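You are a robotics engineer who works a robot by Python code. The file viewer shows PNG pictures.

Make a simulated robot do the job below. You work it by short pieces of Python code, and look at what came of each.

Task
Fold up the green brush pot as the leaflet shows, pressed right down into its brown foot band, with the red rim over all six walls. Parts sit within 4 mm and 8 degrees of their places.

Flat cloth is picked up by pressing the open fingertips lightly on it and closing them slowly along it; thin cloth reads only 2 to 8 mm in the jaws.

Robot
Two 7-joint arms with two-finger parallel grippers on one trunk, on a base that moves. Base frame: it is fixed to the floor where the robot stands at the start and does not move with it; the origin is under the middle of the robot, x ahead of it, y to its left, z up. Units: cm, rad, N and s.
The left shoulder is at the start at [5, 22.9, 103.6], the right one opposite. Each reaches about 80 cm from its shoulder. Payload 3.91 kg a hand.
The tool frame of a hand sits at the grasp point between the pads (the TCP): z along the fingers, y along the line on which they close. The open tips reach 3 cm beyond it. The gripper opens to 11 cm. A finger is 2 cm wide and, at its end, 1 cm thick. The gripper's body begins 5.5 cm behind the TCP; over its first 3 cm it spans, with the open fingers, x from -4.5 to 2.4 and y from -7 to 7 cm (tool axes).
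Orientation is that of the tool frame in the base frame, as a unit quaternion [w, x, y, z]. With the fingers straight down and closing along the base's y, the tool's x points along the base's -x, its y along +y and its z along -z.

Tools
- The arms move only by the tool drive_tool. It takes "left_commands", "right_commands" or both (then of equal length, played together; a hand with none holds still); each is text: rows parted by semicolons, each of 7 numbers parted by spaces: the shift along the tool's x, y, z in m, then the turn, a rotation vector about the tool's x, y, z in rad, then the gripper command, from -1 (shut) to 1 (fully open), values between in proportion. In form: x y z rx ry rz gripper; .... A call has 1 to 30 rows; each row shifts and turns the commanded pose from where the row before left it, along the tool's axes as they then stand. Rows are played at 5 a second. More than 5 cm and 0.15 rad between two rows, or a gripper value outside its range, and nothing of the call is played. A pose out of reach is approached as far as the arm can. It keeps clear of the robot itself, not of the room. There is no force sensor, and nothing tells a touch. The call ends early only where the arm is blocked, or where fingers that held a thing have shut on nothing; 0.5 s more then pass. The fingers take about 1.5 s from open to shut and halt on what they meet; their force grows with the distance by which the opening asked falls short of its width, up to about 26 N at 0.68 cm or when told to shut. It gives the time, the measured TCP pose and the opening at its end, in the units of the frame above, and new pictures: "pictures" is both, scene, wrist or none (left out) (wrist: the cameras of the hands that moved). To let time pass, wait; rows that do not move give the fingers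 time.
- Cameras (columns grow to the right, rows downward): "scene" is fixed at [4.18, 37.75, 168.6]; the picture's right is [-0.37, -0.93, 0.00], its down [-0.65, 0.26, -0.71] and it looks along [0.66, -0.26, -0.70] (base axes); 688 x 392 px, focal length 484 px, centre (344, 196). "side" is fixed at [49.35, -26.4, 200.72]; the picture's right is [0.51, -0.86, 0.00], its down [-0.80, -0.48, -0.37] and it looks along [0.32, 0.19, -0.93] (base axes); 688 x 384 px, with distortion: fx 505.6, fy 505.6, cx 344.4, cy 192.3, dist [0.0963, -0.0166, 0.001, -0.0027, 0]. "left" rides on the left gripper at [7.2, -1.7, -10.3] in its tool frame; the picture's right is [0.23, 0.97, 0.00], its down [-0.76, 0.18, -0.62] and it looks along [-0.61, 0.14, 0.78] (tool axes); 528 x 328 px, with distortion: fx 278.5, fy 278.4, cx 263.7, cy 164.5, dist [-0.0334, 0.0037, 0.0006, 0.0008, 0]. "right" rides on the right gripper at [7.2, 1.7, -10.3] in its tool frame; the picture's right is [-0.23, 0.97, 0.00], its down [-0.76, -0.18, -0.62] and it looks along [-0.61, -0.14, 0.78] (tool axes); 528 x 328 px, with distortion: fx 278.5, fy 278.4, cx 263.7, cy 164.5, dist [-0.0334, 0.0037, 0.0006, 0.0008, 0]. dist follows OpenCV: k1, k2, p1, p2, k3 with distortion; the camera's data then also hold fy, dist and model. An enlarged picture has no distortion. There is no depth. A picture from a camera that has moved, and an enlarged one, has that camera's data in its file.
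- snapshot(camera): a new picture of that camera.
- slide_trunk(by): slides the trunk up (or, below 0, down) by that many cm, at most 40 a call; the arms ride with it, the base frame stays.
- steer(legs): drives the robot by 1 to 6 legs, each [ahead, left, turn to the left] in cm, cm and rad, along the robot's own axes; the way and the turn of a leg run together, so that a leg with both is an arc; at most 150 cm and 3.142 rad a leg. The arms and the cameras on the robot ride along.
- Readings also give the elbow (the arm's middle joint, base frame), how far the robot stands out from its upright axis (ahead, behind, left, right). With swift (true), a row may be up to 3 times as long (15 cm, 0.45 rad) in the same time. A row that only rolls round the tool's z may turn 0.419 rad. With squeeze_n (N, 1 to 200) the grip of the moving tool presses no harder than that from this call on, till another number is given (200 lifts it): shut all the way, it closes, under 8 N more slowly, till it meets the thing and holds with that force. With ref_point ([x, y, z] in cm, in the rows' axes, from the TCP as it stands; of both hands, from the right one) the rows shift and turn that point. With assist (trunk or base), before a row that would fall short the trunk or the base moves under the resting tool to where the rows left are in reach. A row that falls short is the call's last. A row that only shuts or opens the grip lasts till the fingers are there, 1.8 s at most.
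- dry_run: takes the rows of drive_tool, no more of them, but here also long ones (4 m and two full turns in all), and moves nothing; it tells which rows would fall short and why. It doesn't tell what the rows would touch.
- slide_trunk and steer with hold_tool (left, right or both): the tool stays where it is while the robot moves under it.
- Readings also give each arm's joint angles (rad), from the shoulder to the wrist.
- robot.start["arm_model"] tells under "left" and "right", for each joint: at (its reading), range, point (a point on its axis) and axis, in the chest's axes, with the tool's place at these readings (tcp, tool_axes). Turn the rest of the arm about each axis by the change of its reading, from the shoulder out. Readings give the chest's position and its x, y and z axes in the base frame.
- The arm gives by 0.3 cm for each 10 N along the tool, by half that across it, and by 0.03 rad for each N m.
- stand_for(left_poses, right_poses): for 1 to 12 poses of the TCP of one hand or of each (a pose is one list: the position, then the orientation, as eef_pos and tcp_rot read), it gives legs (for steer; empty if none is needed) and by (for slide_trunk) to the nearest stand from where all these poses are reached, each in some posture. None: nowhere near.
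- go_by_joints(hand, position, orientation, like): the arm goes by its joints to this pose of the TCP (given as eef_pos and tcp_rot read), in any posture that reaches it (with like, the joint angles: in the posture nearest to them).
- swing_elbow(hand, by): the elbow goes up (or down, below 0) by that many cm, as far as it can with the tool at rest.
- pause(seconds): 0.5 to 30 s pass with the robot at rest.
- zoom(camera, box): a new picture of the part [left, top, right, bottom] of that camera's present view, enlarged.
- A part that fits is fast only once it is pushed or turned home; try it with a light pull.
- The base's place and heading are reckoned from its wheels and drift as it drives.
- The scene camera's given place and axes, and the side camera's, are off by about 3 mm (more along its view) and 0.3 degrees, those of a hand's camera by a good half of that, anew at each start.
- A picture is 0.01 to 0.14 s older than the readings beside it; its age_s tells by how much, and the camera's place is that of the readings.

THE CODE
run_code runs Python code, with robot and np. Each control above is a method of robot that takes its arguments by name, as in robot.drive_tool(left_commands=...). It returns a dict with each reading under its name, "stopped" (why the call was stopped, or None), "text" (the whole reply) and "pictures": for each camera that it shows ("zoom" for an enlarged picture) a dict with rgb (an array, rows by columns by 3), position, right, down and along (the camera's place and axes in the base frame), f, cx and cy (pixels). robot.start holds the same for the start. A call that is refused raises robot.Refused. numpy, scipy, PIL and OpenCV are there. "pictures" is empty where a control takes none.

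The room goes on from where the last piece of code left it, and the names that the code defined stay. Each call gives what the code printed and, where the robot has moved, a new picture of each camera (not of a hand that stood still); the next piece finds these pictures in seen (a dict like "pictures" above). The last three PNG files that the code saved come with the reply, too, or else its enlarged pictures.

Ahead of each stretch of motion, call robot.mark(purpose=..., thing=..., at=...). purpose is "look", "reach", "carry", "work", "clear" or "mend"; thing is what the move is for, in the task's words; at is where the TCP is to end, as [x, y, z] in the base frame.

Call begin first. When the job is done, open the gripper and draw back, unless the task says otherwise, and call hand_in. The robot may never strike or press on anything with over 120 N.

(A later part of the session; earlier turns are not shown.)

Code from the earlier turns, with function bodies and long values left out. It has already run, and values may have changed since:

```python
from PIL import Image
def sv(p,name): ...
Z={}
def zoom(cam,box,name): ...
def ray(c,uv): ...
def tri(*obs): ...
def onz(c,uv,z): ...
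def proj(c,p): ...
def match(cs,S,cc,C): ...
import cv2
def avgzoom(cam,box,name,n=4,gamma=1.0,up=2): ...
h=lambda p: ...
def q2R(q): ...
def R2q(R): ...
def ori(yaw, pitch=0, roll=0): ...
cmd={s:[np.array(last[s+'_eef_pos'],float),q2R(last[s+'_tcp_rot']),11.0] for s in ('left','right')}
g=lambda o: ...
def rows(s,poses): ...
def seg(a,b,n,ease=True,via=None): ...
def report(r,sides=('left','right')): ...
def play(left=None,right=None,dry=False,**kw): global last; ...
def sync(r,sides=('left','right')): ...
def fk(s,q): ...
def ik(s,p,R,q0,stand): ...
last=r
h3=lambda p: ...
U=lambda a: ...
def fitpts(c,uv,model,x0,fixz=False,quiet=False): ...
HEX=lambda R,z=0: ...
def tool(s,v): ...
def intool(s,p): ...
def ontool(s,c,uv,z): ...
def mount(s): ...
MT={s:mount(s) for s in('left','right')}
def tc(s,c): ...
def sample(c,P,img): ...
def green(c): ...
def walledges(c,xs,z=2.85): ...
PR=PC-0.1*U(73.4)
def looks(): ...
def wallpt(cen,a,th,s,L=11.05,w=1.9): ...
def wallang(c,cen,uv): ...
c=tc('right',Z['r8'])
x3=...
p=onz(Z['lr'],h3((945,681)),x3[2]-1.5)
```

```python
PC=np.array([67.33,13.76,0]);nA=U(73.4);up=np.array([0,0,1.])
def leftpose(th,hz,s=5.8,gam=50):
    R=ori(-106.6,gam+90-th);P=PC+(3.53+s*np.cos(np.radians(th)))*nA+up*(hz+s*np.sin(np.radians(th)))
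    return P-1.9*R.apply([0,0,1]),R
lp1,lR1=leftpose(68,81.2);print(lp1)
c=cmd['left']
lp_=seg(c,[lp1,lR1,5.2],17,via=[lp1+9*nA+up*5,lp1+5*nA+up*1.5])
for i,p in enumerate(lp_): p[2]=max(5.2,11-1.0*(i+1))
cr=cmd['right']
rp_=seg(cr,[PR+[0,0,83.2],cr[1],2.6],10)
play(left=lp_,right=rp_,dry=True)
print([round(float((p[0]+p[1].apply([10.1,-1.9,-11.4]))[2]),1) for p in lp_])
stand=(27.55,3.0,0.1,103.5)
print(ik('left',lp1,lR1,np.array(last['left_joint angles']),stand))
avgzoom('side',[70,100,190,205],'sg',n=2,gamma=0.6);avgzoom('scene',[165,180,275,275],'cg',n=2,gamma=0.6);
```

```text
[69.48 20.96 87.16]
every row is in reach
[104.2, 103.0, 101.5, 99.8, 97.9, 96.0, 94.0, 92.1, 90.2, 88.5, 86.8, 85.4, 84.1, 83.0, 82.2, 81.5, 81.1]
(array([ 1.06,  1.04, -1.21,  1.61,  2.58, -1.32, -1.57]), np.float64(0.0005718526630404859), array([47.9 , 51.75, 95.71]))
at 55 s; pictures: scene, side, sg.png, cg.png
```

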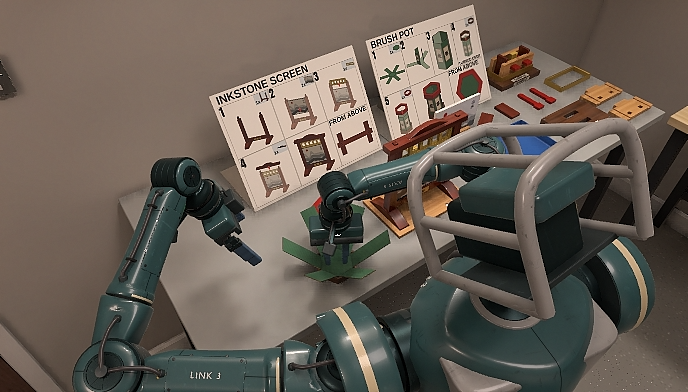

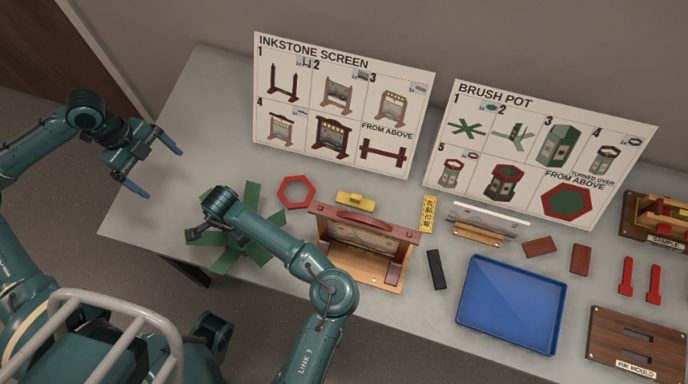

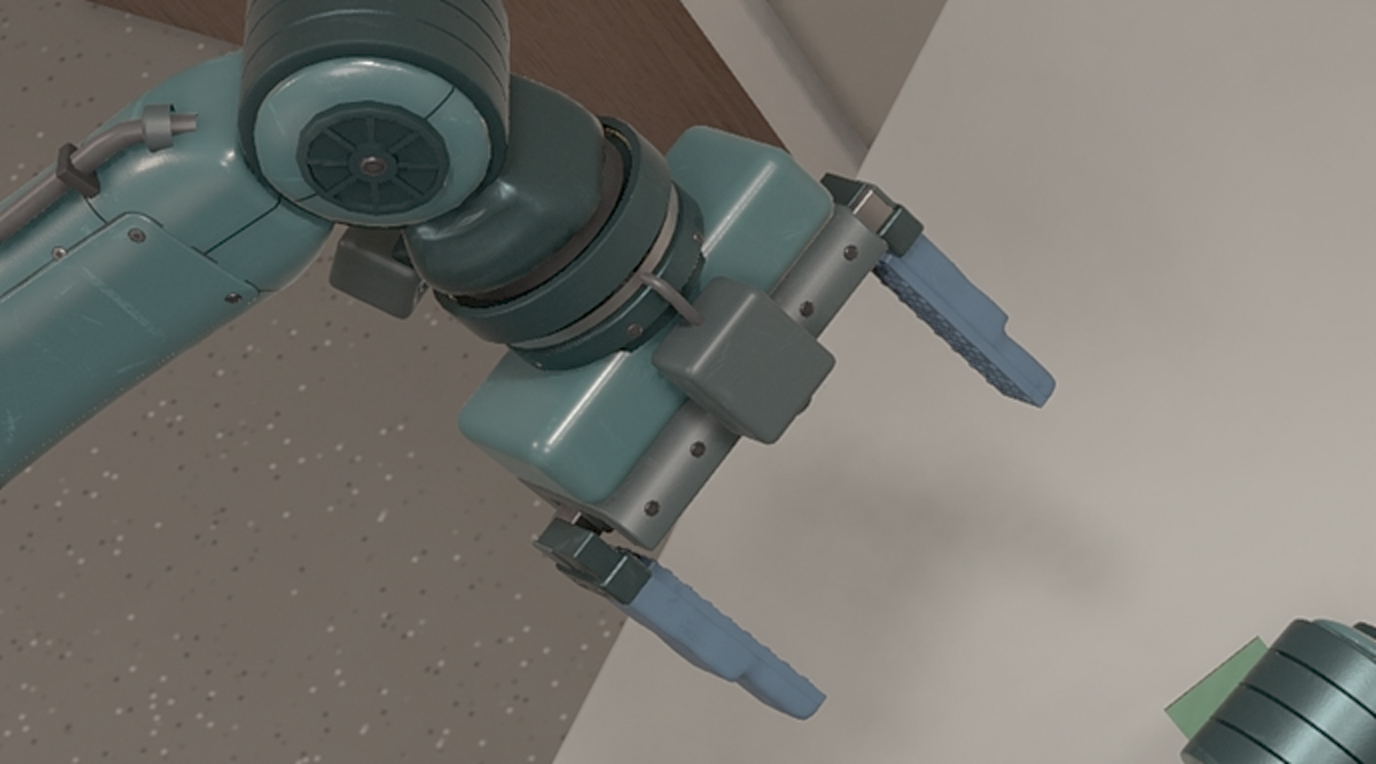

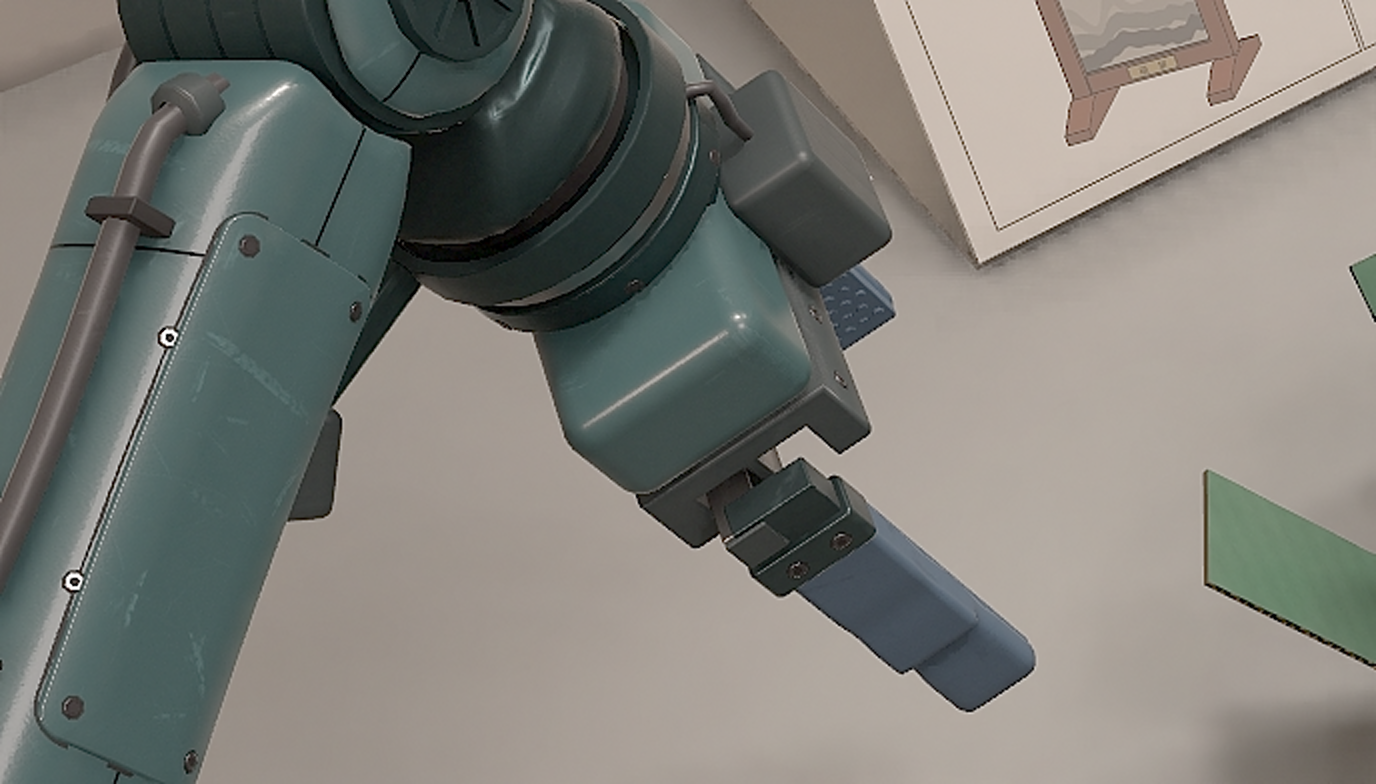

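```python
def box_pts(s,back):
    M=MT[s];return [M['position']+a*1.4*M['right']+b*1.4*M['down']-c*M['along'] for a in(-1,1) for b in(-1,1) for c in back]
def overlay(name,pts,up=2,gamma=0.7,out='ov.png'):
    im=cv2.resize(255*(Z[name]['rgb']/255)**gamma,None,fx=up,fy=up,interpolation=cv2.INTER_CUBIC).clip(0,255).astype('uint8')
    for p in pts:
        u=(proj(Z[name],p)+.5)*up-.5;cv2.circle(im,(int(u[0]),int(u[1])),3,(255,255,0),-1)
    Image.fromarray(im).save(out)
OFFC=np.array([68.25,14.34,80.9])-[67.3,13.76,81.95];OFFS=np.array([67.83,14.09,80.9])-[67.3,13.76,81.95]
overlay('c8',[tool('right',p)+OFFC for p in box_pts('right',(0.1,2.5))],out='o1.png')
avgzoom('side',[170,175,290,275],'sh',n=1)
overlay('sh',[tool('right',p)+OFFS for p in box_pts('right',(0.1,2.5))],out='o2.png')
lp1,lR1=leftpose(68,81.2,s=6.2);print(min((lp1+lR1.apply(p))[2] for p in box_pts('left',(0.1,2.5))))
```

```text
81.44509724685538
at 55 s; pictures: o1.png, sh.png, o2.png
```

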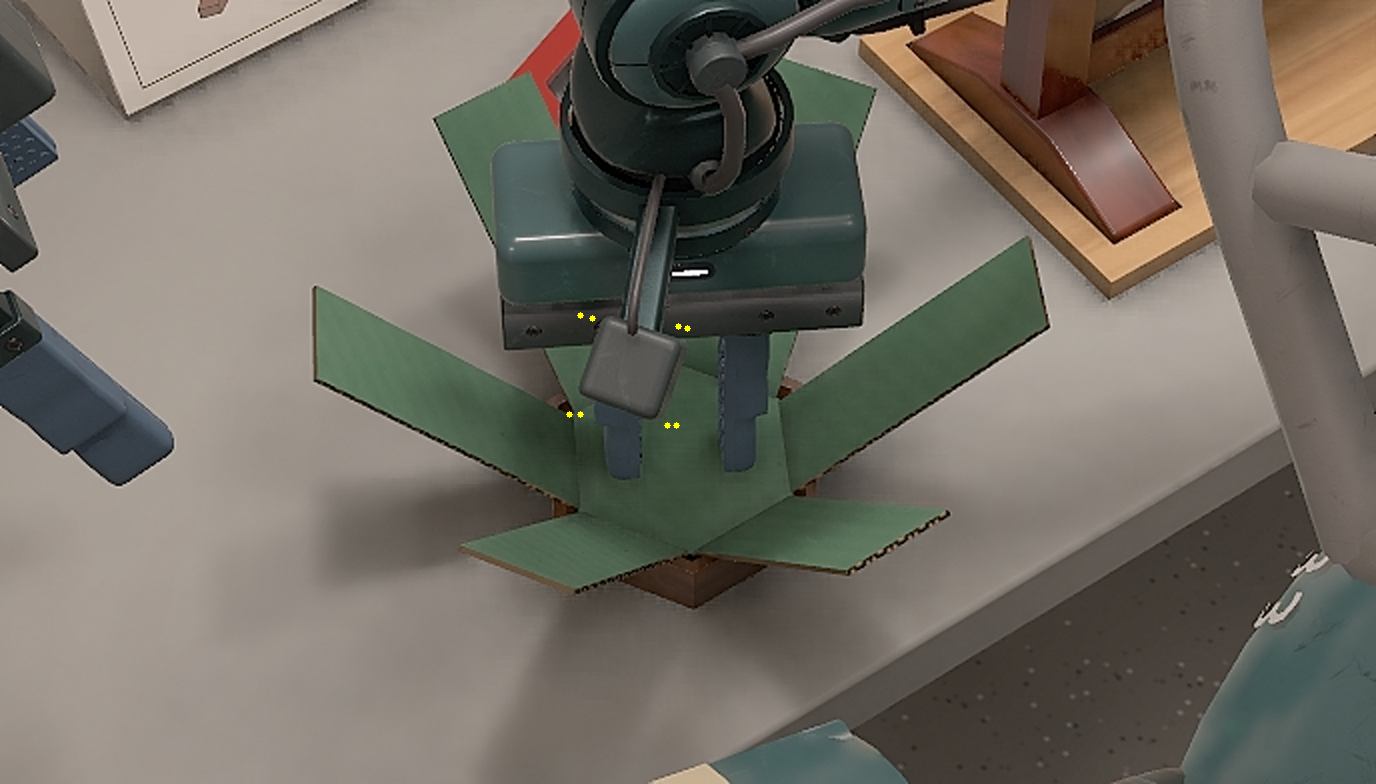

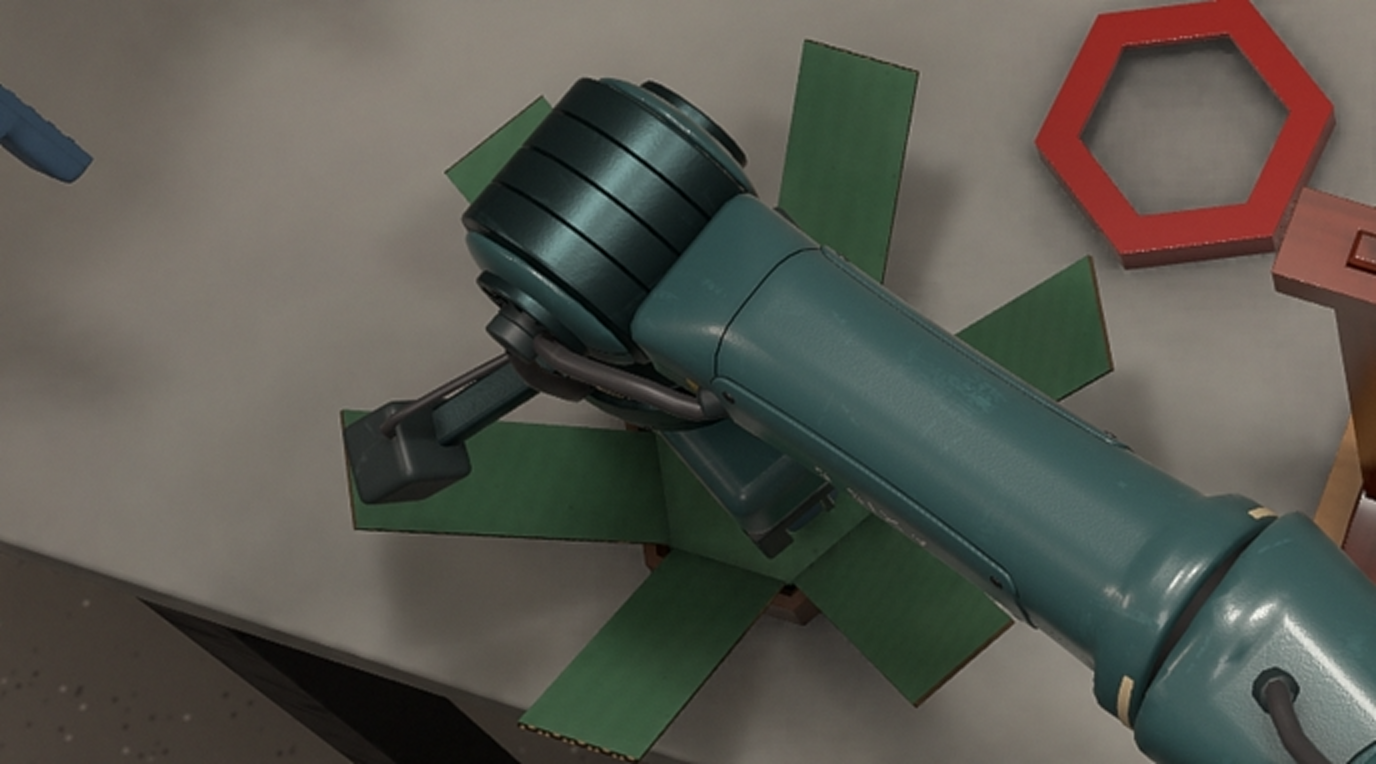

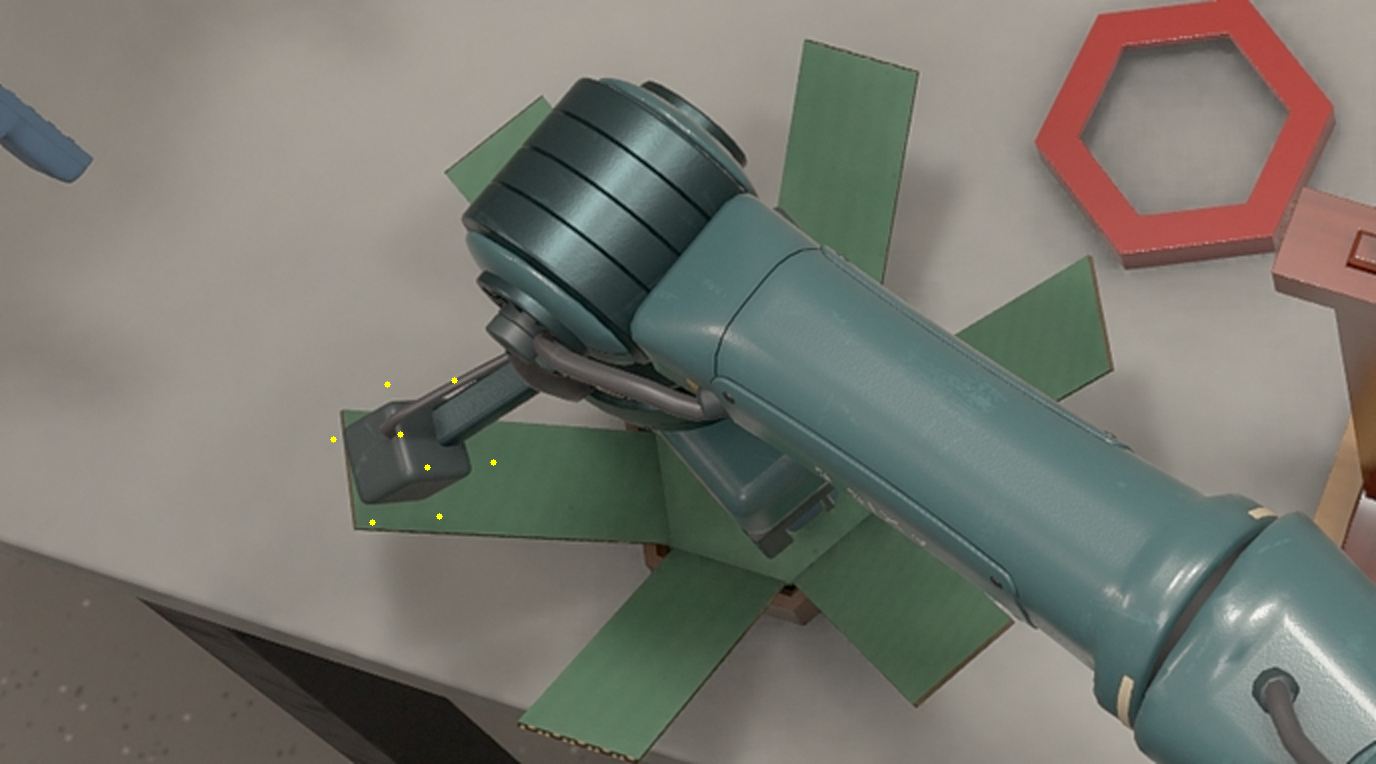

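```python
c=cmd['left'];pre=lp1-1.8*lR1.apply([0,0,1])
lp_=seg(c,[pre,lR1,5.2],15,via=[lp1+9*nA+up*5,lp1+5*nA+up*1.8])
for i,p in enumerate(lp_): p[2]=5.2
cr=cmd['right']
rp_=seg(cr,[PR+[0,0,83.2],cr[1],2.6],11)
robot.mark(purpose='reach',thing='green brush pot',at=lp1.tolist())
r=play(left=lp_,right=rp_)
def looks():
    avgzoom('scene',[265,195,410,310],'c7',n=2,gamma=0.7);avgzoom('left',[130,0,400,215],'l7',n=2,gamma=0.7,up=3)
looks()
```

```text
stopped None clock 59.6 chest [27.45, 2.82, 103.57]
left [69.92 22.81 88.12] err [-0.09  0.07  0.03] roterr [-0.04 -0.    0.12] open 5.18 elbow [47.86, 52.38, 97.15] q [1.155, 1.08, -1.309, 1.58, 2.648, -1.351, -1.609]
right [67.19 13.65 84.16] err [-0.2   0.05  0.96] roterr [-0.16 -0.32  0.05] open 2.64 elbow [63.35, -15.85, 105.34] q [1.641, -0.068, -1.662, 1.443, -1.494, 1.487, -1.349]
at 60 s; pictures: scene, right, left, side, c7.png, l7.png
```

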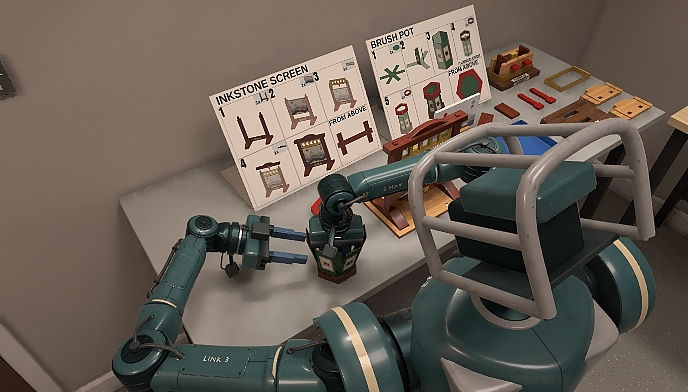

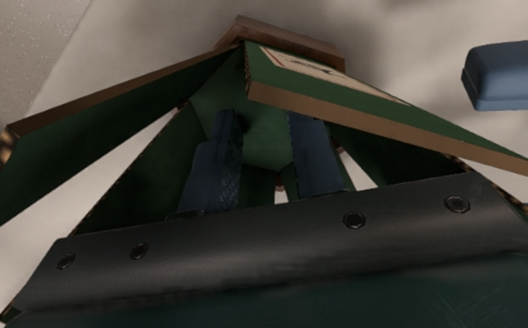

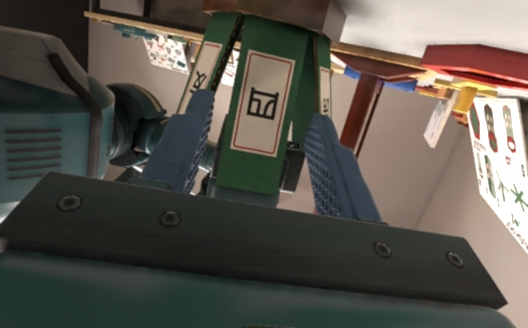

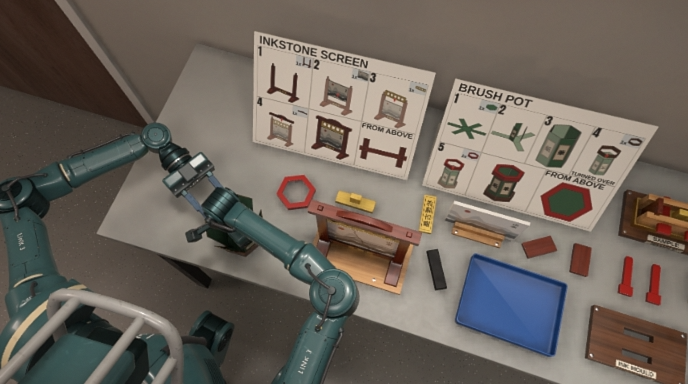

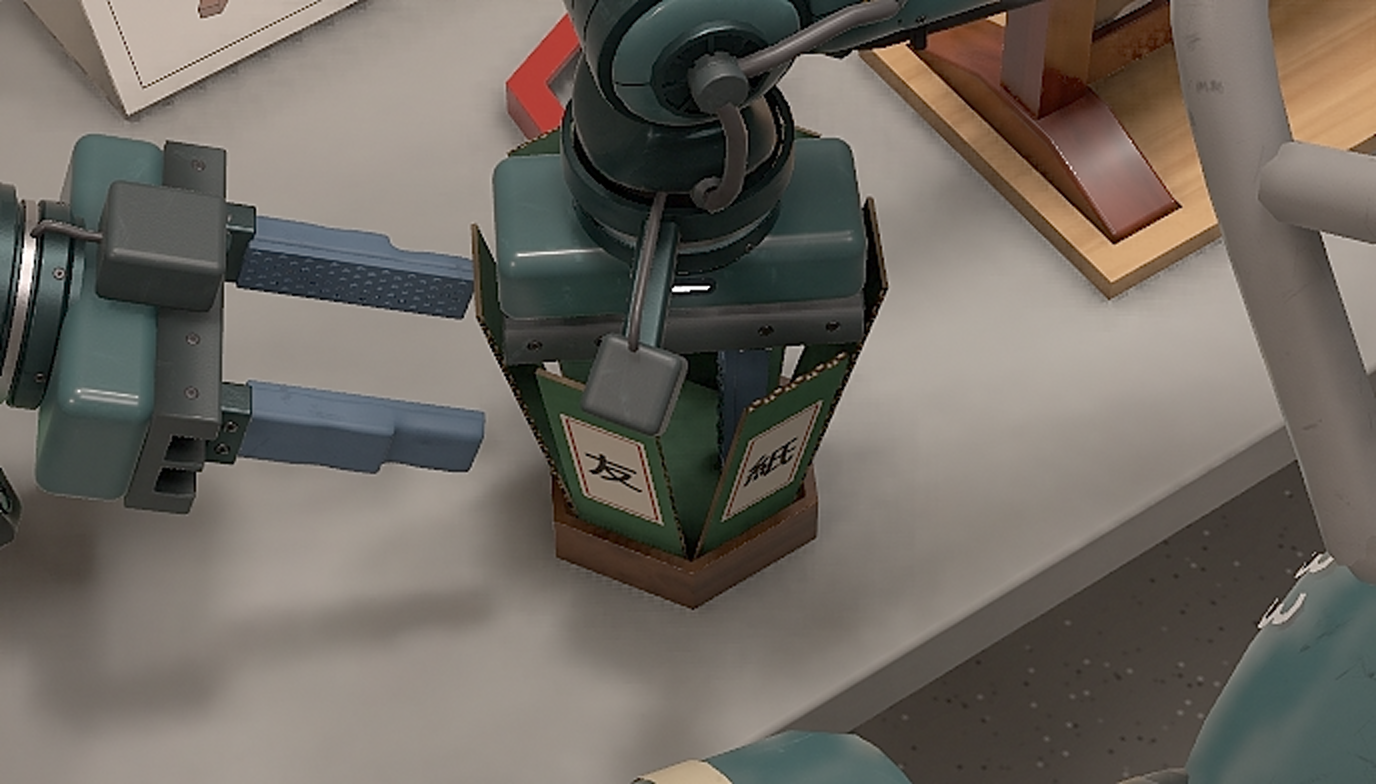

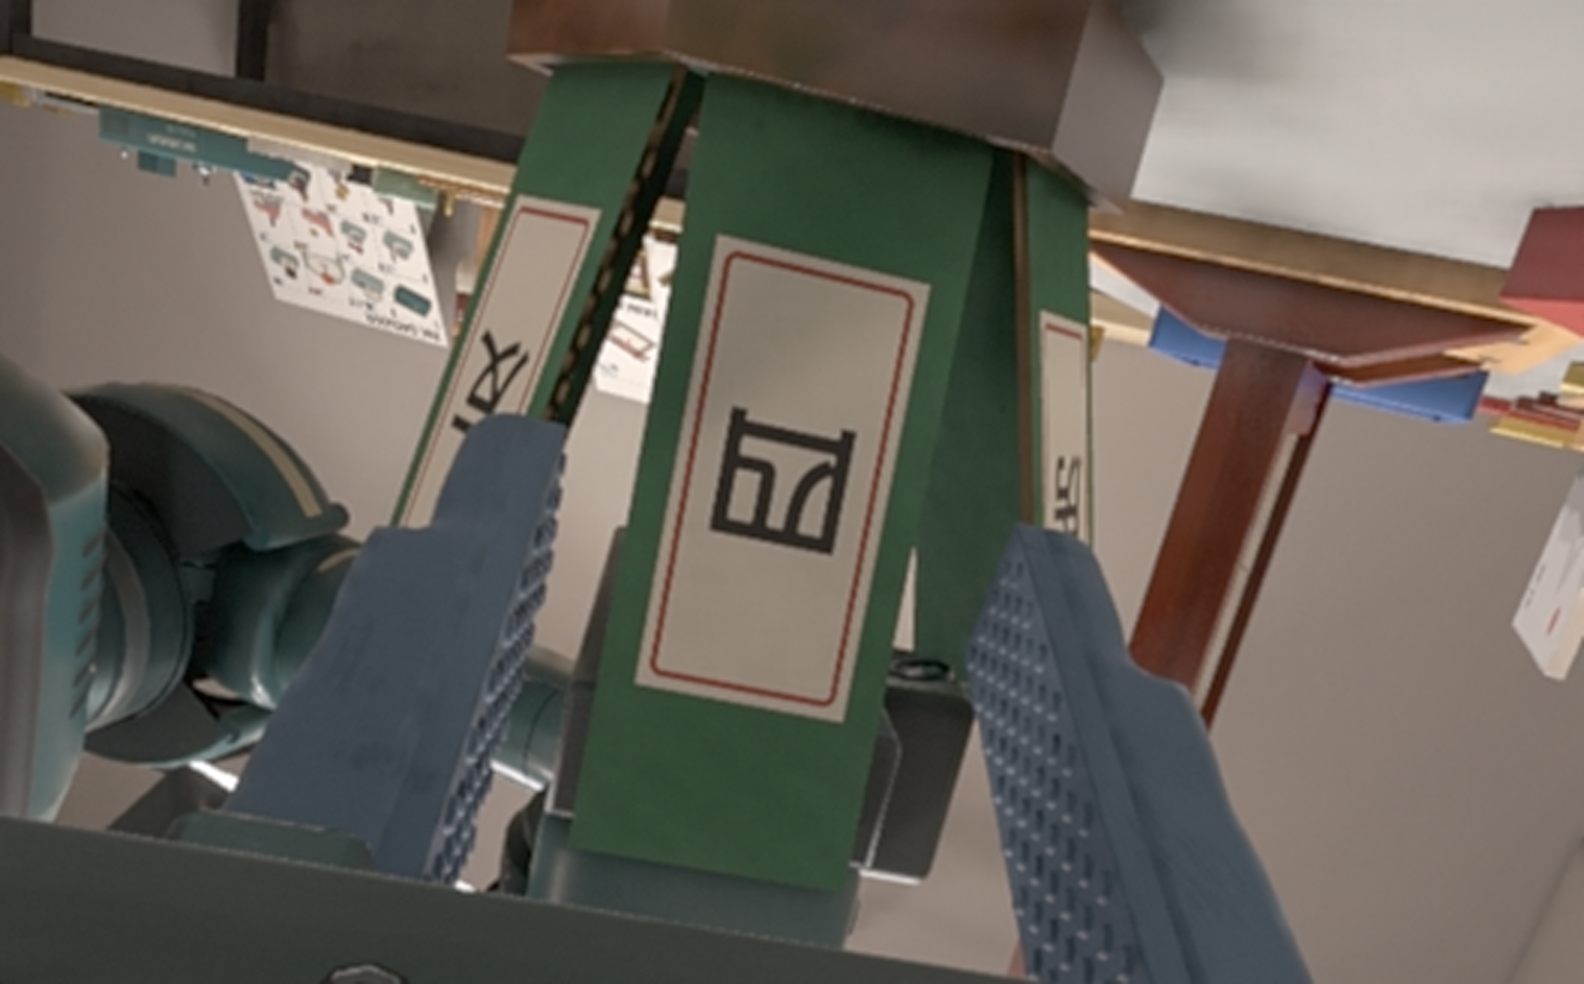

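```python
def onplane(c,uv,p0,n):
    o,d=ray(c,uv);return o+d*((p0-o)@n)/(d@n)
c=tc('left',Z['l7']);Rl=q2R(last['left_tcp_rot'])
p0=intool('left',PC+3.6*nA+81.1*up);n=Rl.inv().apply(np.sin(np.radians(76))*nA-np.cos(np.radians(76))*up)
E=np.array([onplane(c,h3(p),p0,n) for p in [(571,848),(846,891),(708,75),(994,148)]]);print(E,E[1,1]-E[0,1],E[3,1]-E[2,1])
dy=E[:,1].mean()+0.1;print('dy',dy)
def leftpose(th,hz,s=6.8,gam=58):
    R=ori(-106.6,gam+90-th);P=PC+(3.53+s*np.cos(np.radians(th)))*nA+up*(hz+s*np.sin(np.radians(th)))
    return P-2.0*R.apply([0,0,1])+R.apply([0,dy,0]),R
lp1,lR1=leftpose(76,81.1)
if abs(dy)<0.5 and abs(E[1,1]-E[0,1]-3.8)<0.12:
    path=seg(cmd['left'],[lp1,lR1,4.7],6)
    for p in path:p[2]=4.7
    r=play(left=path);looks()
```

```text
[[-4.42 -1.92  1.89]
 [-4.38  1.82  1.91]
 [ 3.98 -1.96  7.12]
 [ 3.99  1.77  7.14]] 3.7489369410497995 3.7317785982937703
dy 0.026152397338641803
stopped None clock 61.2 chest [27.45, 2.82, 103.53]
left [69.46 20.59 88.33] err [0.08 0.06 0.01] roterr [ 0.17 -0.17  0.22] open 4.67 elbow [48.15, 52.06, 97.47] q [1.183, 1.068, -1.344, 1.639, 2.651, -1.279, -1.587]
at 61 s; pictures: scene, left, side, c7.png, l7.png
```

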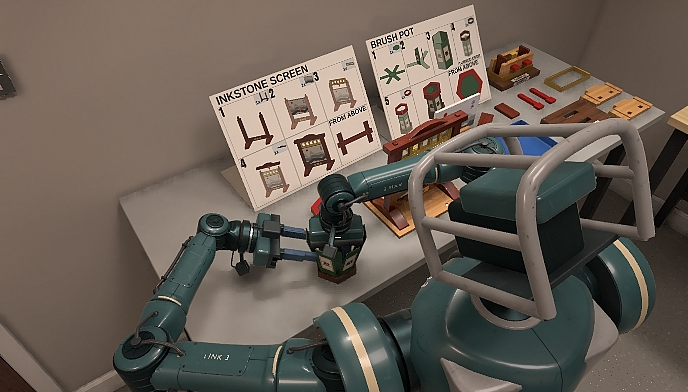

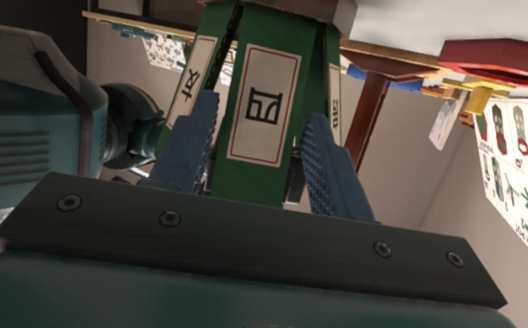

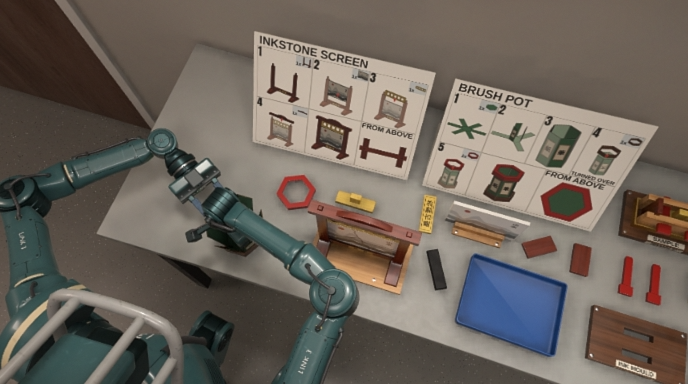

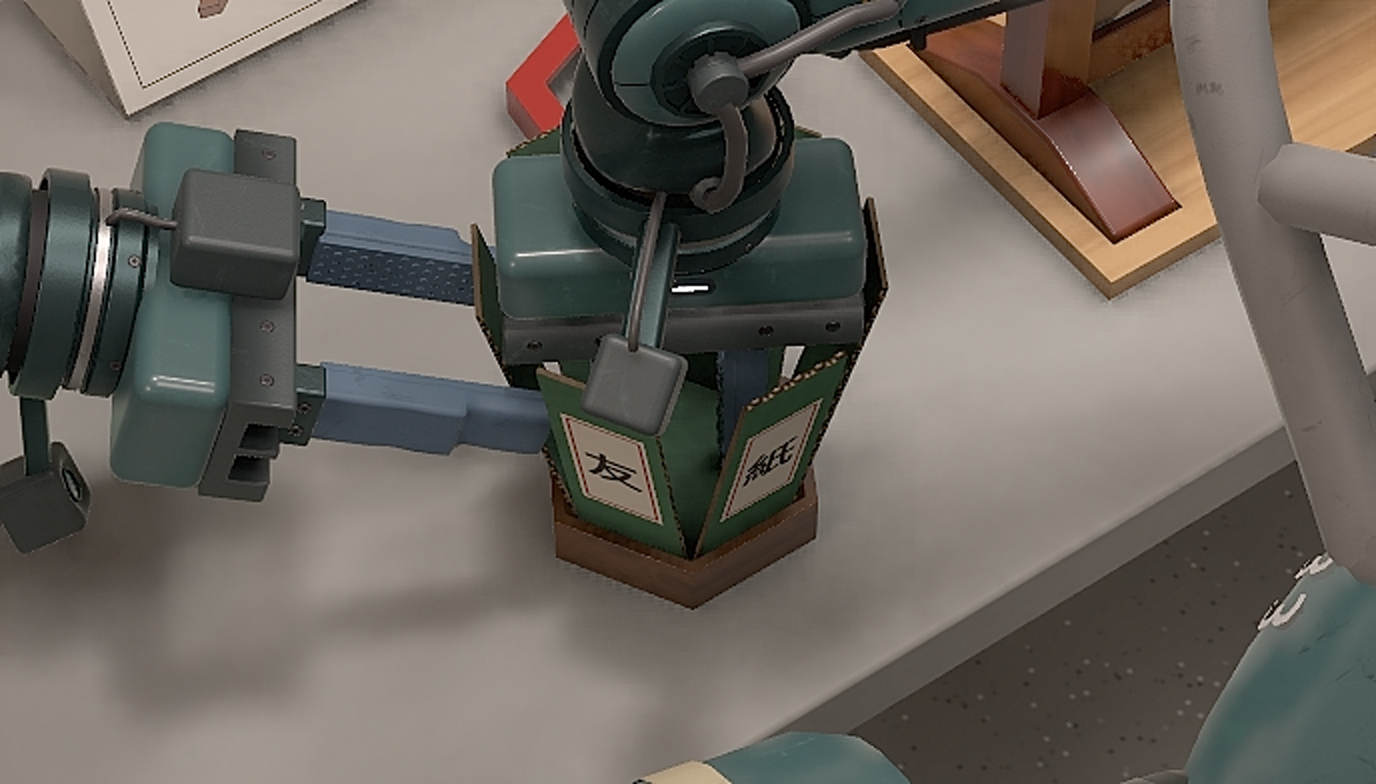

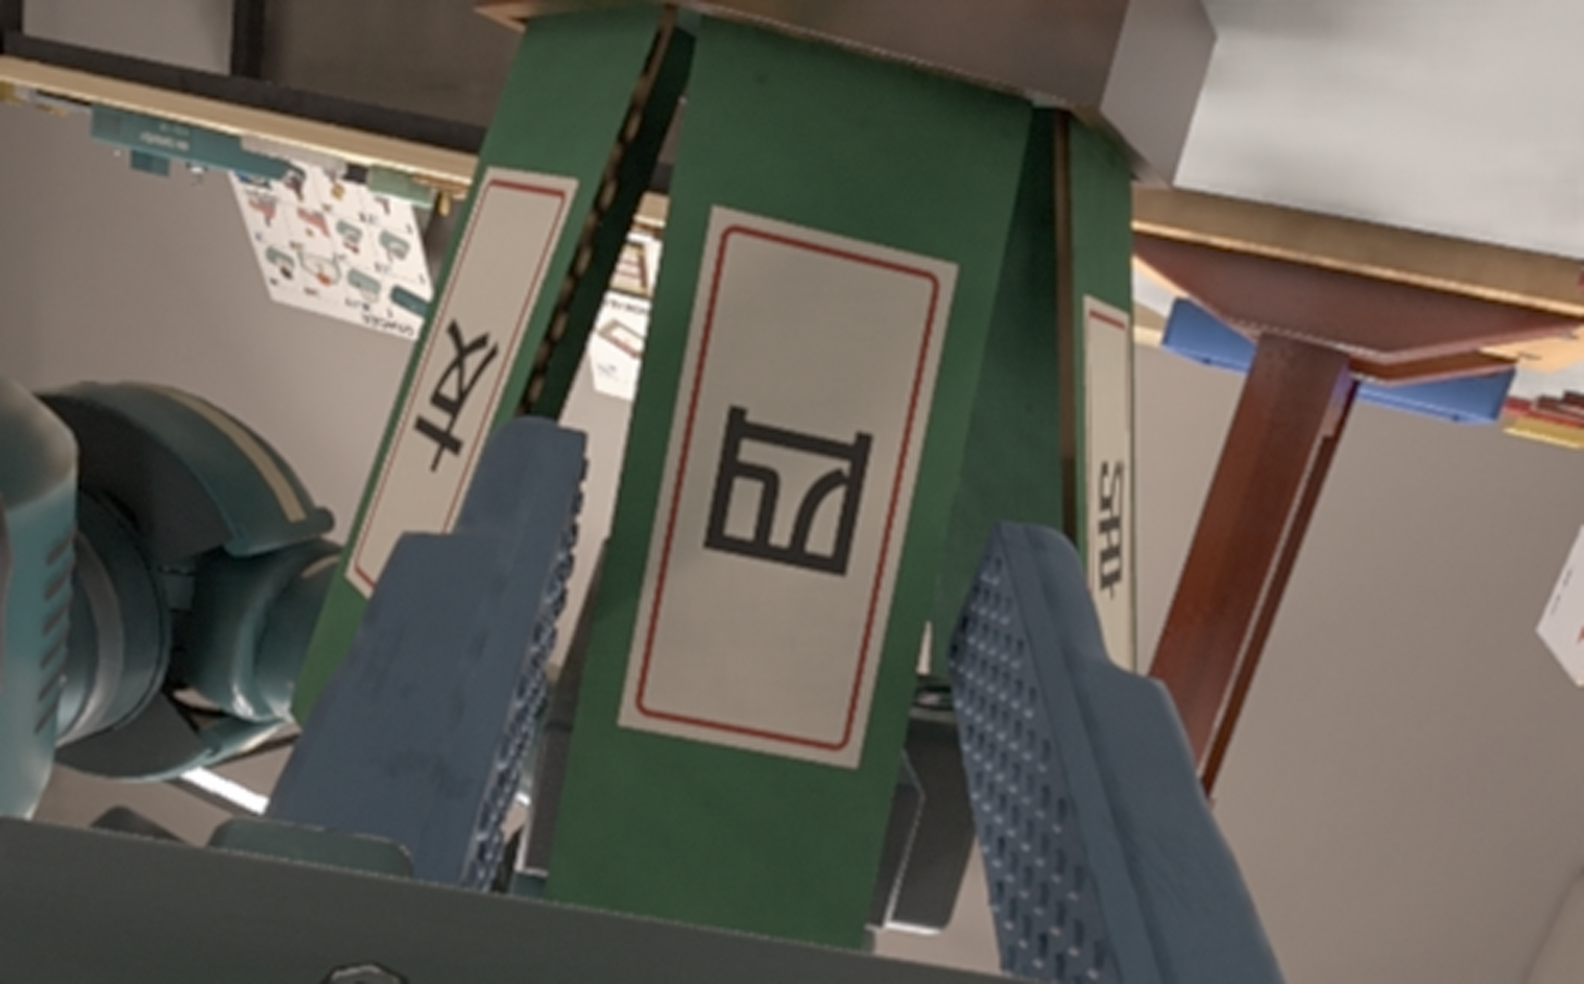

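```python
def rightpose(rB,z,roll,op=11.0):
    R=ori(-16.6,0,-roll);return [PR-rB*nA+up*z-R.apply([0,-op/2,3]),R,op]
cr=cmd['right'];cl=cmd['left']
rp_=[[PR+up*z,cr[1],2.6] for z in(83.6,84.0,84.3,84.65,85.2)]
tgt=rightpose(12.6,91.8,20)
r2_=seg(rp_[-1],tgt,13,via=[PR+up*91-0.5*nA,PR+up*97.5-2.5*nA])
for i,p in enumerate(r2_): p[2]=2.6 if i<5 else 11.0
rp_+=r2_
lp_=[[*leftpose(76,hz),0.0] for hz in(81.1,81.1,81.2,81.5,81.6)]+[[*leftpose(76,81.6),0.0]]*6+[[*leftpose(t,81.6),0.0] for t in(76.7,78,79.7,81.3,82.7,83.6,84)]
for a in rp_: print(((a[0]+a[1].apply([0,-a[2]/2,3])-PR)@nA).round(1),(a[0]+a[1].apply([0,-a[2]/2,3]))[2].round(1),'|',((a[0]+a[1].apply([0,a[2]/2+1,3])-PR)@nA).round(1),(a[0]+a[1].apply([0,a[2]/2+1,3]))[2].round(1))
d=play(left=lp_,right=rp_,dry=True)
r=play(left=[[cl[0],cl[1],0.0]],squeeze_n=15)
if r['left_opening']>3.4 and 'every row' in d['text']:
    robot.mark(purpose='reach',thing='green brush pot',at=rightpose(12.2,87.5,20)[0].tolist())
    r=play(left=lp_,right=rp_)
avgzoom('scene',[265,185,420,310],'c7',n=2,gamma=0.7);
```

```text
-1.3 80.6 | 2.3 80.6
-1.3 81.0 | 2.3 81.0
-1.3 81.3 | 2.3 81.3
-1.3 81.6 | 2.3 81.6
-1.3 82.2 | 2.3 82.2
-1.3 82.8 | 2.3 82.9
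-1.4 83.8 | 2.2 83.9
-1.5 85.1 | 2.1 85.3
-1.7 86.5 | 1.8 86.8
-2.1 88.0 | 1.5 88.5
-6.8 88.9 | 5.1 90.7
-7.4 90.1 | 4.4 92.3
-8.2 91.0 | 3.4 93.7
-9.2 91.6 | 2.4 94.7
-10.2 92.0 | 1.3 95.4
-11.2 92.0 | 0.2 95.8
-12.0 91.9 | -0.7 95.9
-12.6 91.8 | -1.3 95.9
every row is in reach
stopped None clock 62.2 chest [27.44, 2.83, 103.52]
left [69.3  20.53 88.33] err [-0.08 -0.    0.01] roterr [ 0.04 -0.23 -0.02] open 3.7 elbow [48.04, 52.1, 97.14] q [1.18, 1.072, -1.342, 1.642, 2.649, -1.278, -1.588]
stopped None clock 66.3 chest [27.59, 3.03, 103.42]
left [69.13 19.67 89.28] err [0.05 0.13 0.04] roterr [-0.13 -0.25  0.38] open 3.69 elbow [48.57, 52.14, 99.02] q [1.26, 1.073, -1.354, 1.721, 2.522, -1.241, -1.449]
right [64.83  5.73 96.47] err [-0.15  0.23 -0.03] roterr [-0.12 -0.11  0.12] open 10.98 elbow [61.48, -30.06, 109.35] q [1.759, 0.396, -1.408, 1.946, -1.426, 1.391, -1.271]
at 66 s; pictures: scene, right, left, side, c7.png
```

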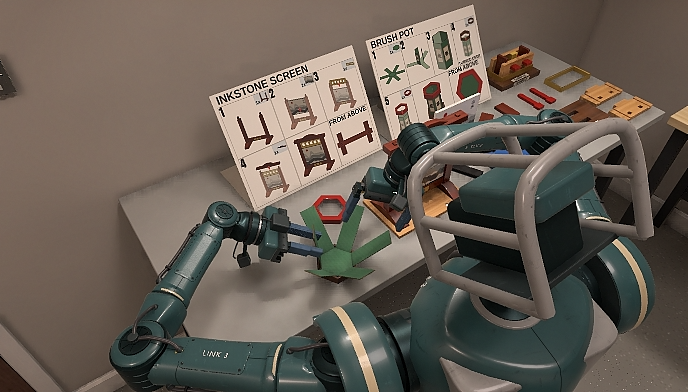

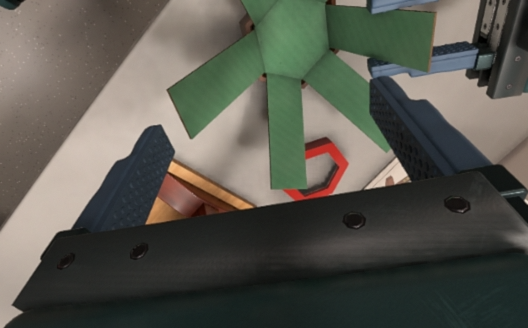

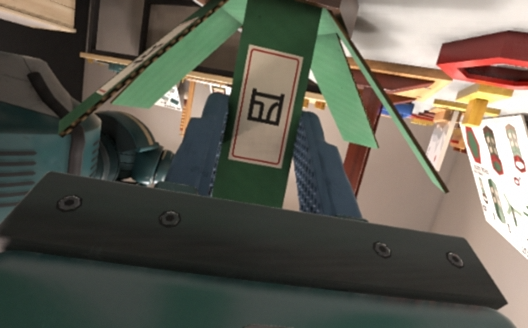

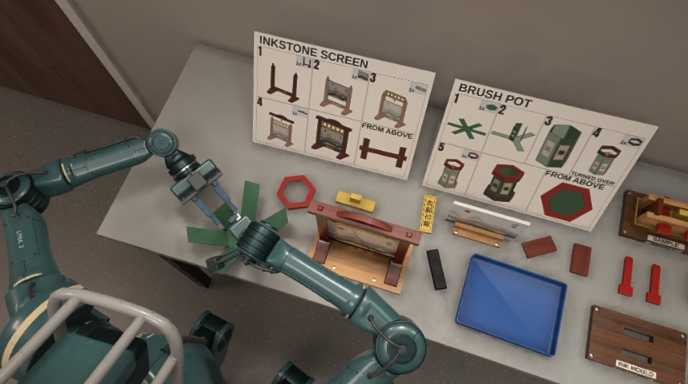

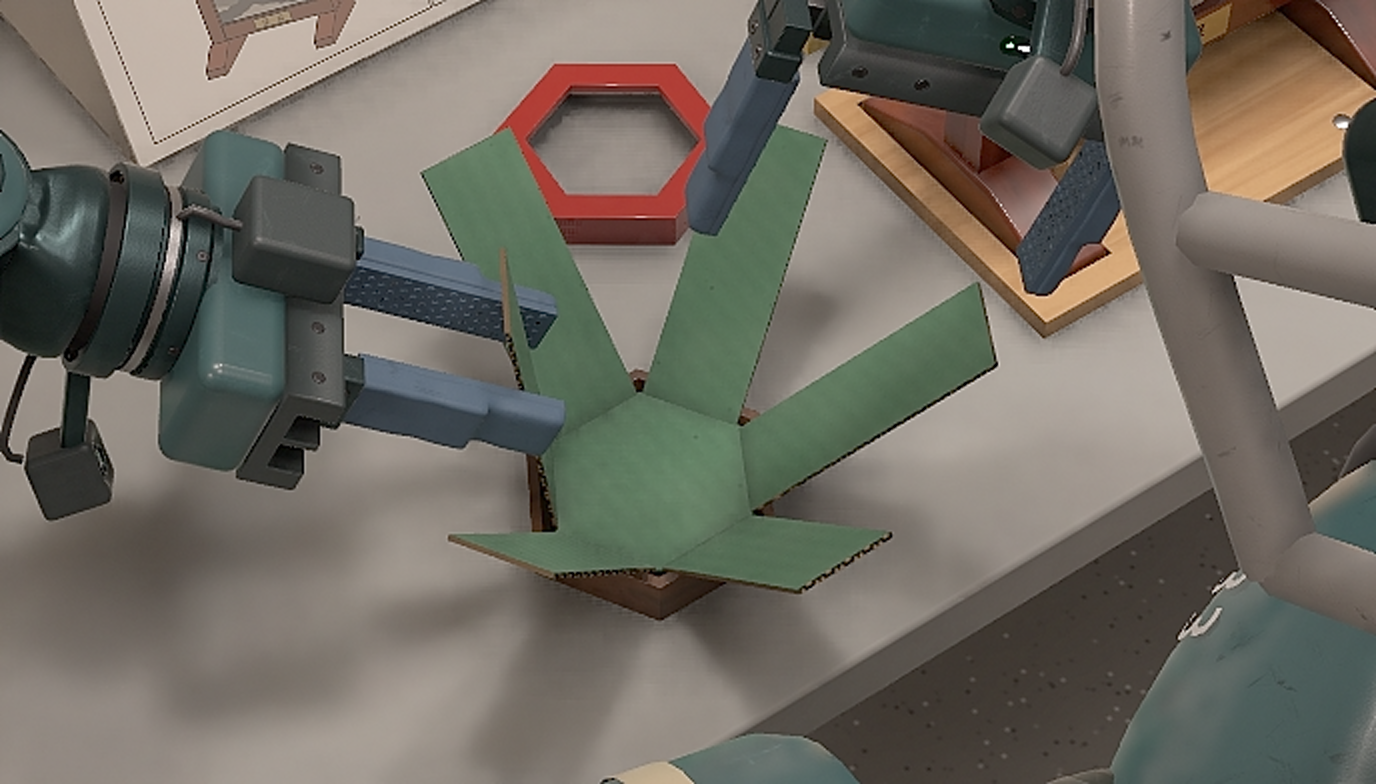

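```python
A_=[wallang(Z['c7'],[68.2,14.3,80.7,13.4],h(p)) for p in [(977,283),(995,364),(507,249),(422,173),(826,141)]];print(A_)
x=fitpts(Z['c7'],[h(p) for p in [(638,392),(742,424),(752,513),(657,570)]],HEX(4.02),[68.2,14.3,80.7,13.4],True)
thB=A_[0][3]
def hook(th,roll=20,gap=0):
    t=np.radians(th);r_=3.53+11.05*np.cos(t)+0.075*np.sin(t)+gap;z=81.62+11.05*np.sin(t)
    return rightpose(r_-2*np.sin(np.radians(roll)),z-2*np.cos(np.radians(roll)),roll)
cr=cmd['right']
path=seg(cr,hook(thB,gap=0.7),4,via=[hook(thB,gap=1.8)[0]+up*1.5])
path+=[hook(t) for t in np.linspace(thB,77.5,9)]
path+=[rightpose(5.1,90.55,16),rightpose(5.15,90.5,11),rightpose(5.25,90.45,6),rightpose(5.35,90.4,2),rightpose(5.4,90.35,0)]
d=play(right=path,dry=True)
robot.mark(purpose='work',thing='green brush pot',at=path[-1][0].tolist())
r=play(right=path)
avgzoom('scene',[265,185,420,310],'c7',n=2,gamma=0.7);avgzoom('right',[110,0,420,215],'r7',n=2,gamma=0.7,up=3);
```

```text
[[0.62, 253.0, 1.0, 42.5], [1.72, 253.0, -1.0, 42.5], [1.35, 73.0, -1.0, 84.0], [0.93, 13.0, 1.0, 39.0], [0.89, 313.0, -1.0, 48.0]]
fit [68.37 14.33 80.7  14.17] rms 1.07 [5, 4, 3, 2]
every row is in reach
stopped None clock 70.2 chest [27.59, 3.04, 103.42]
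right [67.33 13.81 93.33] err [-0.09  0.11 -0.02] roterr [0.   0.   0.05] open 10.98 elbow [62.62, -15.82, 110.1] q [1.785, -0.072, -1.531, 1.4, -1.365, 1.632, -1.374]
at 70 s; pictures: scene, right, side, c7.png, r7.png
```

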